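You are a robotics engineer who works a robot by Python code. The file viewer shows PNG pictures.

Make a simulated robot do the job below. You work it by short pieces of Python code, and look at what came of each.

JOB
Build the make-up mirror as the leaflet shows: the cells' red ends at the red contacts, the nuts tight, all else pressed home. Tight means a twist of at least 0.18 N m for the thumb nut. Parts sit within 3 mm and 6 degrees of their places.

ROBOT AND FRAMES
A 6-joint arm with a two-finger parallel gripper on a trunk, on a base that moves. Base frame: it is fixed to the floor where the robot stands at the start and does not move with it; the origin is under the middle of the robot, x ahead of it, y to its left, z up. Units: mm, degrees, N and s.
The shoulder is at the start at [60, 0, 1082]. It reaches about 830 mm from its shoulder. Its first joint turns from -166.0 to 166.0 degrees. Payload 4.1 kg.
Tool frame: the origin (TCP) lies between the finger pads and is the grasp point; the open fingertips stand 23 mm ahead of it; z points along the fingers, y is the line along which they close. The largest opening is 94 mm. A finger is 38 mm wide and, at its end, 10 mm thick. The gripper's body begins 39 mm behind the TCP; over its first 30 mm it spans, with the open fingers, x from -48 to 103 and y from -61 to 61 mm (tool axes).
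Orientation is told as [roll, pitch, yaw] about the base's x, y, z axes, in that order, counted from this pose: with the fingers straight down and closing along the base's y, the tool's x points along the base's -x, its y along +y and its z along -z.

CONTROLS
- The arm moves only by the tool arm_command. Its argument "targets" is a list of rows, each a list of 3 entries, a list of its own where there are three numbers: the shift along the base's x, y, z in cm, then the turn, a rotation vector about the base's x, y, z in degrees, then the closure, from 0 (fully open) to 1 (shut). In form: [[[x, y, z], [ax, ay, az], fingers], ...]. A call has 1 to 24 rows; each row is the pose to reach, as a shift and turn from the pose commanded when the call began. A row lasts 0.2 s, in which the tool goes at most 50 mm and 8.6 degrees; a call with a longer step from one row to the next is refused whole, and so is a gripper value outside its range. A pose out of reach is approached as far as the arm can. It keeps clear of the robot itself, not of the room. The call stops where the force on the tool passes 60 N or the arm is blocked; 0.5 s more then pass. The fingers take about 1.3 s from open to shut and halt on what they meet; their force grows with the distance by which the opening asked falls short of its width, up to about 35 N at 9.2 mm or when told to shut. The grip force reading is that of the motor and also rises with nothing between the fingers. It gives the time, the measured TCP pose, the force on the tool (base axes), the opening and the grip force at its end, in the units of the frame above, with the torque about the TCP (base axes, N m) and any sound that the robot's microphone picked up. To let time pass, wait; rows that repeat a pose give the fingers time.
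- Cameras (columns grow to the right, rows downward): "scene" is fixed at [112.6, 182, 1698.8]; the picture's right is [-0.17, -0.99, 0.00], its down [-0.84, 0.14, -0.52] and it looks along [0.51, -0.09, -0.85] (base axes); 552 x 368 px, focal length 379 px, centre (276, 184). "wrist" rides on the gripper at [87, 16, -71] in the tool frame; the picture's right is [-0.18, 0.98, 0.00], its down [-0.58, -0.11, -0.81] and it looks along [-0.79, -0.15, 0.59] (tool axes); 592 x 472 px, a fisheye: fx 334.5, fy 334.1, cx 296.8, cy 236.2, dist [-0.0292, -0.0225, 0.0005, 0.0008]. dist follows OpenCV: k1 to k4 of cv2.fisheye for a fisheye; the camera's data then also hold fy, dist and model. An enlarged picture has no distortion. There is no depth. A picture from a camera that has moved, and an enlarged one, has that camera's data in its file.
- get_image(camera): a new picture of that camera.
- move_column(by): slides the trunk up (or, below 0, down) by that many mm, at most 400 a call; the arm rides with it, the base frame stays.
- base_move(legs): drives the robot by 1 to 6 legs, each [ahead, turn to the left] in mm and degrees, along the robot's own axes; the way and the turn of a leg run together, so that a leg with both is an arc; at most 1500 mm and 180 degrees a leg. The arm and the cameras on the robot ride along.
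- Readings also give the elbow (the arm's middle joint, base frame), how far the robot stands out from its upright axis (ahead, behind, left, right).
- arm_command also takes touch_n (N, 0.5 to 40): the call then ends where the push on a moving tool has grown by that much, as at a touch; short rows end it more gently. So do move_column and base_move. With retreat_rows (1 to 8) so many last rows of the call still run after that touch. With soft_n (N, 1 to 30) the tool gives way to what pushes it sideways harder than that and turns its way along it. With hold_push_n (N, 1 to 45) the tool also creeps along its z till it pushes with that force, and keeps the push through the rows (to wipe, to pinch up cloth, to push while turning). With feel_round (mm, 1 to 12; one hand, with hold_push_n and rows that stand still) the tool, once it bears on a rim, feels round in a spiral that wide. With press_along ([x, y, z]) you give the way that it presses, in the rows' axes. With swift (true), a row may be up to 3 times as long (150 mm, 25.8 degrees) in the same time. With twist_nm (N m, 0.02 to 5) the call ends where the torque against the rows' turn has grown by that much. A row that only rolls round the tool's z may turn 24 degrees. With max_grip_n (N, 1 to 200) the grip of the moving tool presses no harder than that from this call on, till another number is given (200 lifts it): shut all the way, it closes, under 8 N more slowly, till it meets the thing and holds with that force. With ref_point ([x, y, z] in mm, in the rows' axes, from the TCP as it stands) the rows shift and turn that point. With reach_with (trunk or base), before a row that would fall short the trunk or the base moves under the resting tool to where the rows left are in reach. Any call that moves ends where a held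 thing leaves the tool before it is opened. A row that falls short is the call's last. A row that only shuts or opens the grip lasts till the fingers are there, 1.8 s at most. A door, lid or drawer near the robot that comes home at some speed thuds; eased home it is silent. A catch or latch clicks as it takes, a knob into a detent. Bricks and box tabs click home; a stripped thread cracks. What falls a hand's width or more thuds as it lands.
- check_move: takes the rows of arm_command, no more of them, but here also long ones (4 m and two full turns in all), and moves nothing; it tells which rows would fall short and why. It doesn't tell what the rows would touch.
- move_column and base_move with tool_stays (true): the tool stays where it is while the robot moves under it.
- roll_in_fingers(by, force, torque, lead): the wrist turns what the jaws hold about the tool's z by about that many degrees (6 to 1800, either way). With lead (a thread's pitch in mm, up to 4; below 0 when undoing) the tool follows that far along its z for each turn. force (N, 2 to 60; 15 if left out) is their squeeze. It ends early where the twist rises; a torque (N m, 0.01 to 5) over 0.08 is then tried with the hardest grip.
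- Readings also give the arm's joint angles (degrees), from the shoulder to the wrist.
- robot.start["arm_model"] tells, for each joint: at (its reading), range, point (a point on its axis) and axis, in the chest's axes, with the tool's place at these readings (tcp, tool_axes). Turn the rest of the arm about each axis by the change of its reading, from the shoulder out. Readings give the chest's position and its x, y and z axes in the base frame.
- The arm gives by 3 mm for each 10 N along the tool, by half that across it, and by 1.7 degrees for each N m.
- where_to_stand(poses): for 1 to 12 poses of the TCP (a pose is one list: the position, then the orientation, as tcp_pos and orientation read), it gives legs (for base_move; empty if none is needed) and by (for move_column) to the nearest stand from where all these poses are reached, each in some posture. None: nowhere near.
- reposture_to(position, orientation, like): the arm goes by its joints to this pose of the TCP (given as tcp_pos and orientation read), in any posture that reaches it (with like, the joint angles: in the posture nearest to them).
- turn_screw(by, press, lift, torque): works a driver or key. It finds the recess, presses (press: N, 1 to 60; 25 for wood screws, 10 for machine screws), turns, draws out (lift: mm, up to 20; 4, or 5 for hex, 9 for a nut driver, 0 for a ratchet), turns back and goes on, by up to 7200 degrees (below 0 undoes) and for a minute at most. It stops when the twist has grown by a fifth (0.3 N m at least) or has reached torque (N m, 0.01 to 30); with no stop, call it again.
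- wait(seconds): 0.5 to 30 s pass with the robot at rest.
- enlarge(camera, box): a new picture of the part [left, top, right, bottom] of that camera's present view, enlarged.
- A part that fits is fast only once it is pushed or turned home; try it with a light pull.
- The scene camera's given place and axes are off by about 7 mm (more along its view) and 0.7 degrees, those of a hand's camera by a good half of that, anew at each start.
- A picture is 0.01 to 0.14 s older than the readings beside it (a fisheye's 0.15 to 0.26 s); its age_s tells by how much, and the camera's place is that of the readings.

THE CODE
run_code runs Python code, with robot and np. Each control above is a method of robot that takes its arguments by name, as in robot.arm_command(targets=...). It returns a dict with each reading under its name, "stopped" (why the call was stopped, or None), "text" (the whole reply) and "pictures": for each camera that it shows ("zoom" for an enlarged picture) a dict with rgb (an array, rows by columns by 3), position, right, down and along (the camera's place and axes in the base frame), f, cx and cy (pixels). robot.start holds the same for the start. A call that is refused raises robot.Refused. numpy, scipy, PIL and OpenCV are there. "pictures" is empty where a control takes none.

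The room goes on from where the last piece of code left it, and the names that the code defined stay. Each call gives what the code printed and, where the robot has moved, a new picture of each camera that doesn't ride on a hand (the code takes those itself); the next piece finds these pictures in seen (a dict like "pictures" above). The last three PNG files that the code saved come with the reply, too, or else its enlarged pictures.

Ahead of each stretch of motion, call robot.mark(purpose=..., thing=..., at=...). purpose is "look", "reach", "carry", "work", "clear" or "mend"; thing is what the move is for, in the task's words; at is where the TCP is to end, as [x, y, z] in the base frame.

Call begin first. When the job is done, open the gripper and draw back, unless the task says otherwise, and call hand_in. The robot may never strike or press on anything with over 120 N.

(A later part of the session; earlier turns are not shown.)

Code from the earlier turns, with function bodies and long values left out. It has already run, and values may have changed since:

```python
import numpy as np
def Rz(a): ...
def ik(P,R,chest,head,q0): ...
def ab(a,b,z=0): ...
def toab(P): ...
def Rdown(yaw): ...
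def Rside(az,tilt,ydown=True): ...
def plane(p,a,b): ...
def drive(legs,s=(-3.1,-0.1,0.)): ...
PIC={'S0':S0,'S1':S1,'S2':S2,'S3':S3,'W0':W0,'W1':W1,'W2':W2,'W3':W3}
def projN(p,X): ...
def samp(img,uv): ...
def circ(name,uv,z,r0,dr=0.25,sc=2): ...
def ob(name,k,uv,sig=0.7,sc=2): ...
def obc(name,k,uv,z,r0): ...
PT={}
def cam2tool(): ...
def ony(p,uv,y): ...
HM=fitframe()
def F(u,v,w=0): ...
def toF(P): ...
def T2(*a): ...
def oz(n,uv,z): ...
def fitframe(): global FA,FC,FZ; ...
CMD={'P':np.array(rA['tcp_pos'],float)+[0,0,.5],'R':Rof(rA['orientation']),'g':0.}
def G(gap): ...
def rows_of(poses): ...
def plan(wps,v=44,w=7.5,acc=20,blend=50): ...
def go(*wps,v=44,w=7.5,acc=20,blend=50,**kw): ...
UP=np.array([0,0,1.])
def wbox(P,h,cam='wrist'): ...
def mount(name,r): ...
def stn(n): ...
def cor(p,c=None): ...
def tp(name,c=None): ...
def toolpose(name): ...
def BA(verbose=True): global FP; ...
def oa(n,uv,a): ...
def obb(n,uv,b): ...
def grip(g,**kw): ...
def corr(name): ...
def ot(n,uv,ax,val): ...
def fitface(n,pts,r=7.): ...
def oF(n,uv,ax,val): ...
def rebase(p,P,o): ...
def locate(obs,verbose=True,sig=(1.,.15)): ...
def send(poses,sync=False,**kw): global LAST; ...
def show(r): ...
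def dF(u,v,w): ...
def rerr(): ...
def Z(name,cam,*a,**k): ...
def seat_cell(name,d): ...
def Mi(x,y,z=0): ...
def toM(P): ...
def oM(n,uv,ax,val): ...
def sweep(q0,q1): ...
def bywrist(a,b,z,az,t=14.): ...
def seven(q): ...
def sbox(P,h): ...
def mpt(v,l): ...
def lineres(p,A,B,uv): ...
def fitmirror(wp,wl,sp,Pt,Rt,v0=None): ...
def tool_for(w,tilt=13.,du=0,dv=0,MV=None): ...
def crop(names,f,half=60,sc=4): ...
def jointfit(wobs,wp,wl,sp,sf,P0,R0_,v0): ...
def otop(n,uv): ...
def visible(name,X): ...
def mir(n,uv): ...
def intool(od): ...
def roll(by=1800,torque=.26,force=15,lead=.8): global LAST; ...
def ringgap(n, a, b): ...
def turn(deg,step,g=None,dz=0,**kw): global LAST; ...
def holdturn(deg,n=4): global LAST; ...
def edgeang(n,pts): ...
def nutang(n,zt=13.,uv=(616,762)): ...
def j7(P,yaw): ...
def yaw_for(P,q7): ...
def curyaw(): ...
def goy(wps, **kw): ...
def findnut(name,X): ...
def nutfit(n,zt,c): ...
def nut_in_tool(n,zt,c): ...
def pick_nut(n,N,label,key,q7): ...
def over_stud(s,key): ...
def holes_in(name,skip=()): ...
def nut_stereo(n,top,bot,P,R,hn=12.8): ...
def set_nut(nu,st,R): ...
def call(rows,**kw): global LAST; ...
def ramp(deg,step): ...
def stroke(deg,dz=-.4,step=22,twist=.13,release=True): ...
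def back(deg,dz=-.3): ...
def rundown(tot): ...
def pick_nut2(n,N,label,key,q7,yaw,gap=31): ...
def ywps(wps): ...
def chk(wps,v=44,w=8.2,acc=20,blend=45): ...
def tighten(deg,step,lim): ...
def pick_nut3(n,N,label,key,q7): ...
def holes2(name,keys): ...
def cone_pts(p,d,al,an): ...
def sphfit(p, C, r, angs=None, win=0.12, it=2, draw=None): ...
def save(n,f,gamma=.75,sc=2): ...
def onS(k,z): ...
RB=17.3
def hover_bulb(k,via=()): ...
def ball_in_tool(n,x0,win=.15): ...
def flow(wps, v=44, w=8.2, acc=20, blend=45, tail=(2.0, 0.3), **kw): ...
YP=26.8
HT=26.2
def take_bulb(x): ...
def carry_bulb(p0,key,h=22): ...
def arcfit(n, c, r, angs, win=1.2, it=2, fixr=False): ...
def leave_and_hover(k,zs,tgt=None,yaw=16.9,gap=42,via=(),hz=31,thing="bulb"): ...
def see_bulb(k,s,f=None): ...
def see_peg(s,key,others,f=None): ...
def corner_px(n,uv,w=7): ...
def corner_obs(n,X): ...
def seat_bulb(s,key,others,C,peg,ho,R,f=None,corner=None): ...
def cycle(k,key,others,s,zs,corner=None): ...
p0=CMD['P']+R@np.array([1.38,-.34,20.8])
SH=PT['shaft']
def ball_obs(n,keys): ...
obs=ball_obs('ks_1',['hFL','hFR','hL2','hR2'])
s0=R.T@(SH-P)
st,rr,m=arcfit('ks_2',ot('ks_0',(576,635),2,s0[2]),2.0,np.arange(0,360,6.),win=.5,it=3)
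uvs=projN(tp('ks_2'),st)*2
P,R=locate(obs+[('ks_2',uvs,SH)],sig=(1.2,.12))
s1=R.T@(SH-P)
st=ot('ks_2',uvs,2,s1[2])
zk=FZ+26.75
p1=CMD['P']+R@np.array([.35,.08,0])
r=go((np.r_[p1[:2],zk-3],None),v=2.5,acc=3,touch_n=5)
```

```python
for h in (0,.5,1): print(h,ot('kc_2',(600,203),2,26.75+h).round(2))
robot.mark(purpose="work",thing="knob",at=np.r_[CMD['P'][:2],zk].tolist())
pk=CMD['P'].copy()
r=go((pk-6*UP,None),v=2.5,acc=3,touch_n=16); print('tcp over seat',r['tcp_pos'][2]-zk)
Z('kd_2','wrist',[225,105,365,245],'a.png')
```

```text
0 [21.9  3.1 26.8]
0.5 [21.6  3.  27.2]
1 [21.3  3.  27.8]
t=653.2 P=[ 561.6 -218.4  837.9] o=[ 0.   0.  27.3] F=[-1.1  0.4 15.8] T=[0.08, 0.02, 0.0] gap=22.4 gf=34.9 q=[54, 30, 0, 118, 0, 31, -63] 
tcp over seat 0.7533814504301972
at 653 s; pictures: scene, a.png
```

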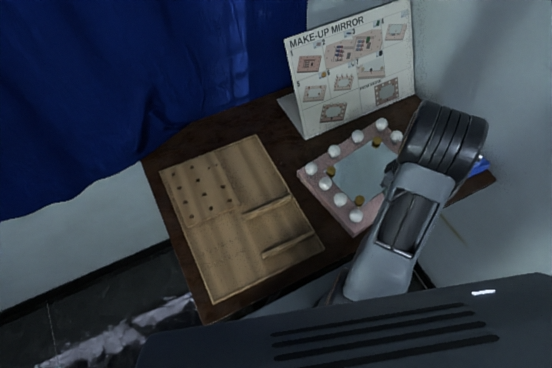

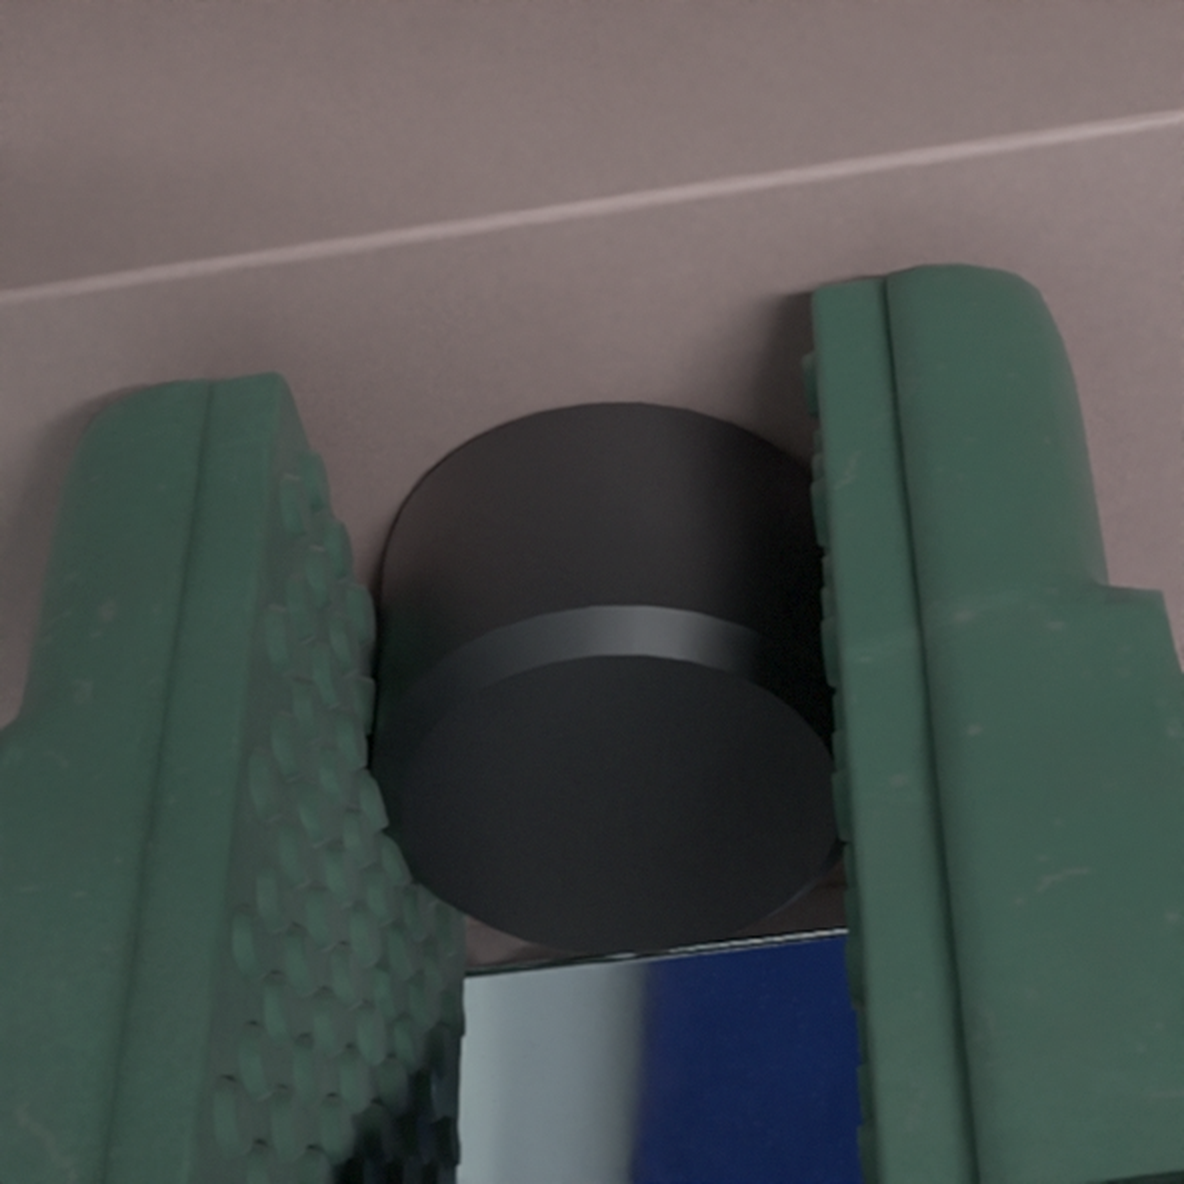

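```python
robot.mark(purpose="clear",thing="knob",at=(pk+175*UP).tolist())
send([(pk,CMD['R'],1.),(pk,CMD['R'],G(40))])
flow([(pk+45*UP,None,None),(pk+175*UP,None,0.)],blend=20,tail=(2.,0))
Z('end_1','wrist',[110,40,490,250],'a.png'); Z('Send','scene',[130,0,530,330],'b.png')
q=cor(PIC['end_1'])
for k in HM:
    X=PT[k]+HT*UP
    try:
        d,al,m,e=sphfit(q,X,RB,win=.15,it=3); Y=q['position']+d*(X[2]-q['position'][2])/d[2]; print(k,(toF(Y)-toF(X)).round(1),m)
    except Exception as ex: print(k,'hidden')
```

```text
t=654.1 P=[ 561.6 -218.4  837.8] o=[ 0.   0.  27.3] F=[ 0.  -0.9  0.4] T=[-0.06, -0.02, 0.01] gap=40.2 gf=0.1 q=[54, 30, 0, 119, 0, 31, -63] 
t=656.0 P=[ 561.3 -218.6 1013.1] o=[-0.2 -0.1 27.3] F=[-1.2 -0.6  0.4] T=[0.03, 0.02, 0.0] gap=93.6 gf=0.0 q=[54, 9, 0, 112, 0, 58, -63] 
hFL [-0.2  0.8  0. ] 75
hL2 [-0.4  1.3  0. ] 55
hL3 [-0.7  2.2  0. ] 41
hBL [0.6 0.3 0. ] 31
hB2 [0.6 2.5 0. ] 59
hB3 [1.4 2.  0. ] 38
hBR [1.2 1.2 0. ] 50
hR3 [1.2 1.3 0. ] 39
hR2 [1.8 0.8 0. ] 55
hFR [1.3 0.4 0. ] 71
at 656 s; pictures: scene, a.png, b.png
```

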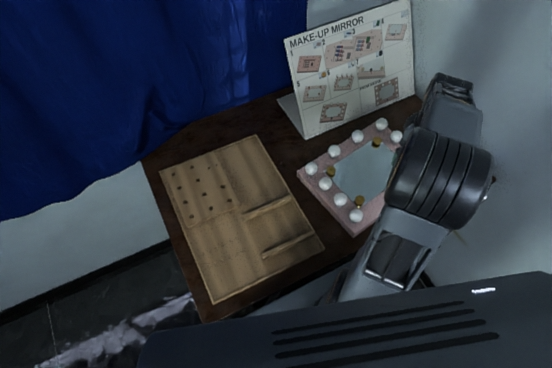

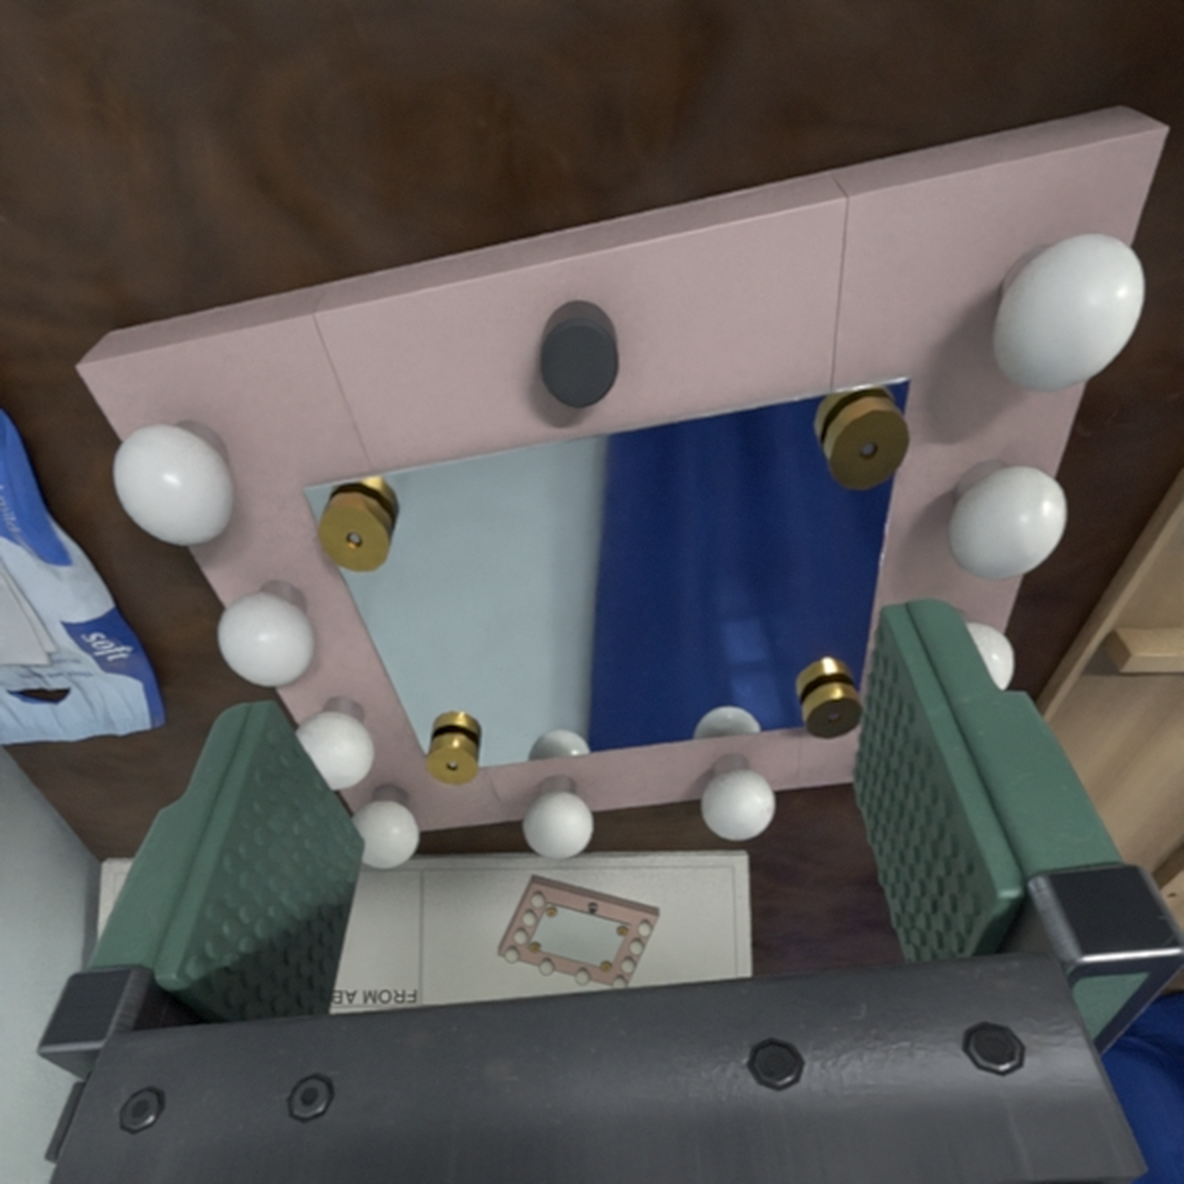

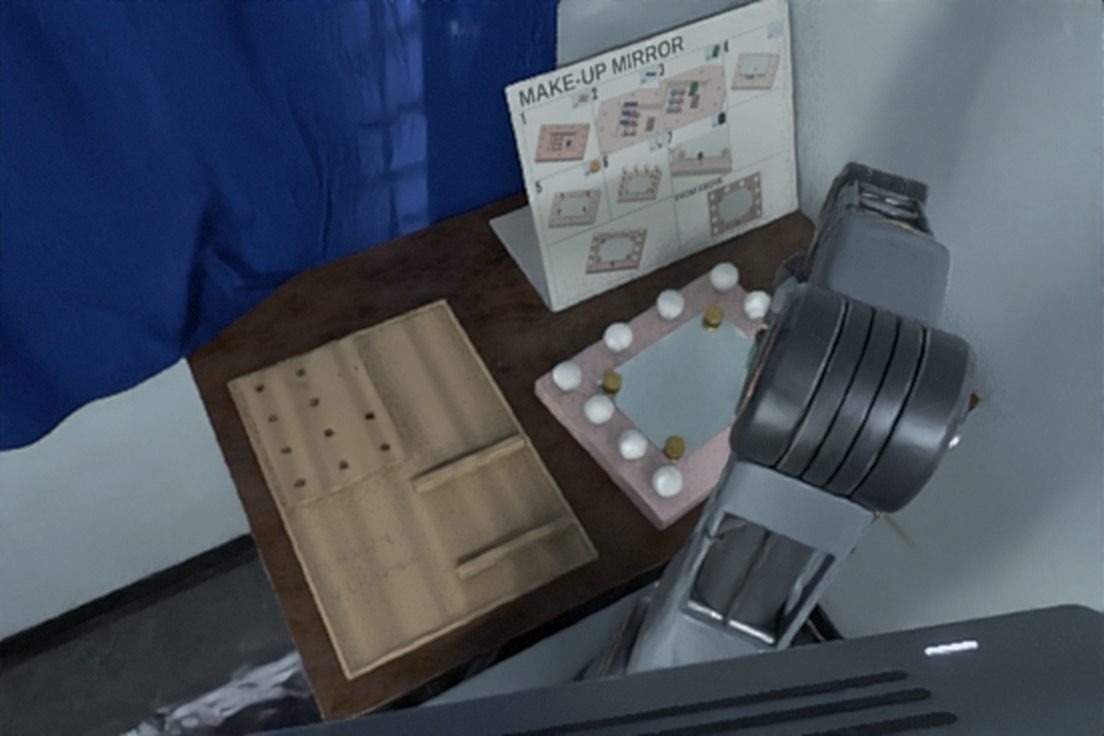

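Request:
hand_in()

```text
Handed in.
```

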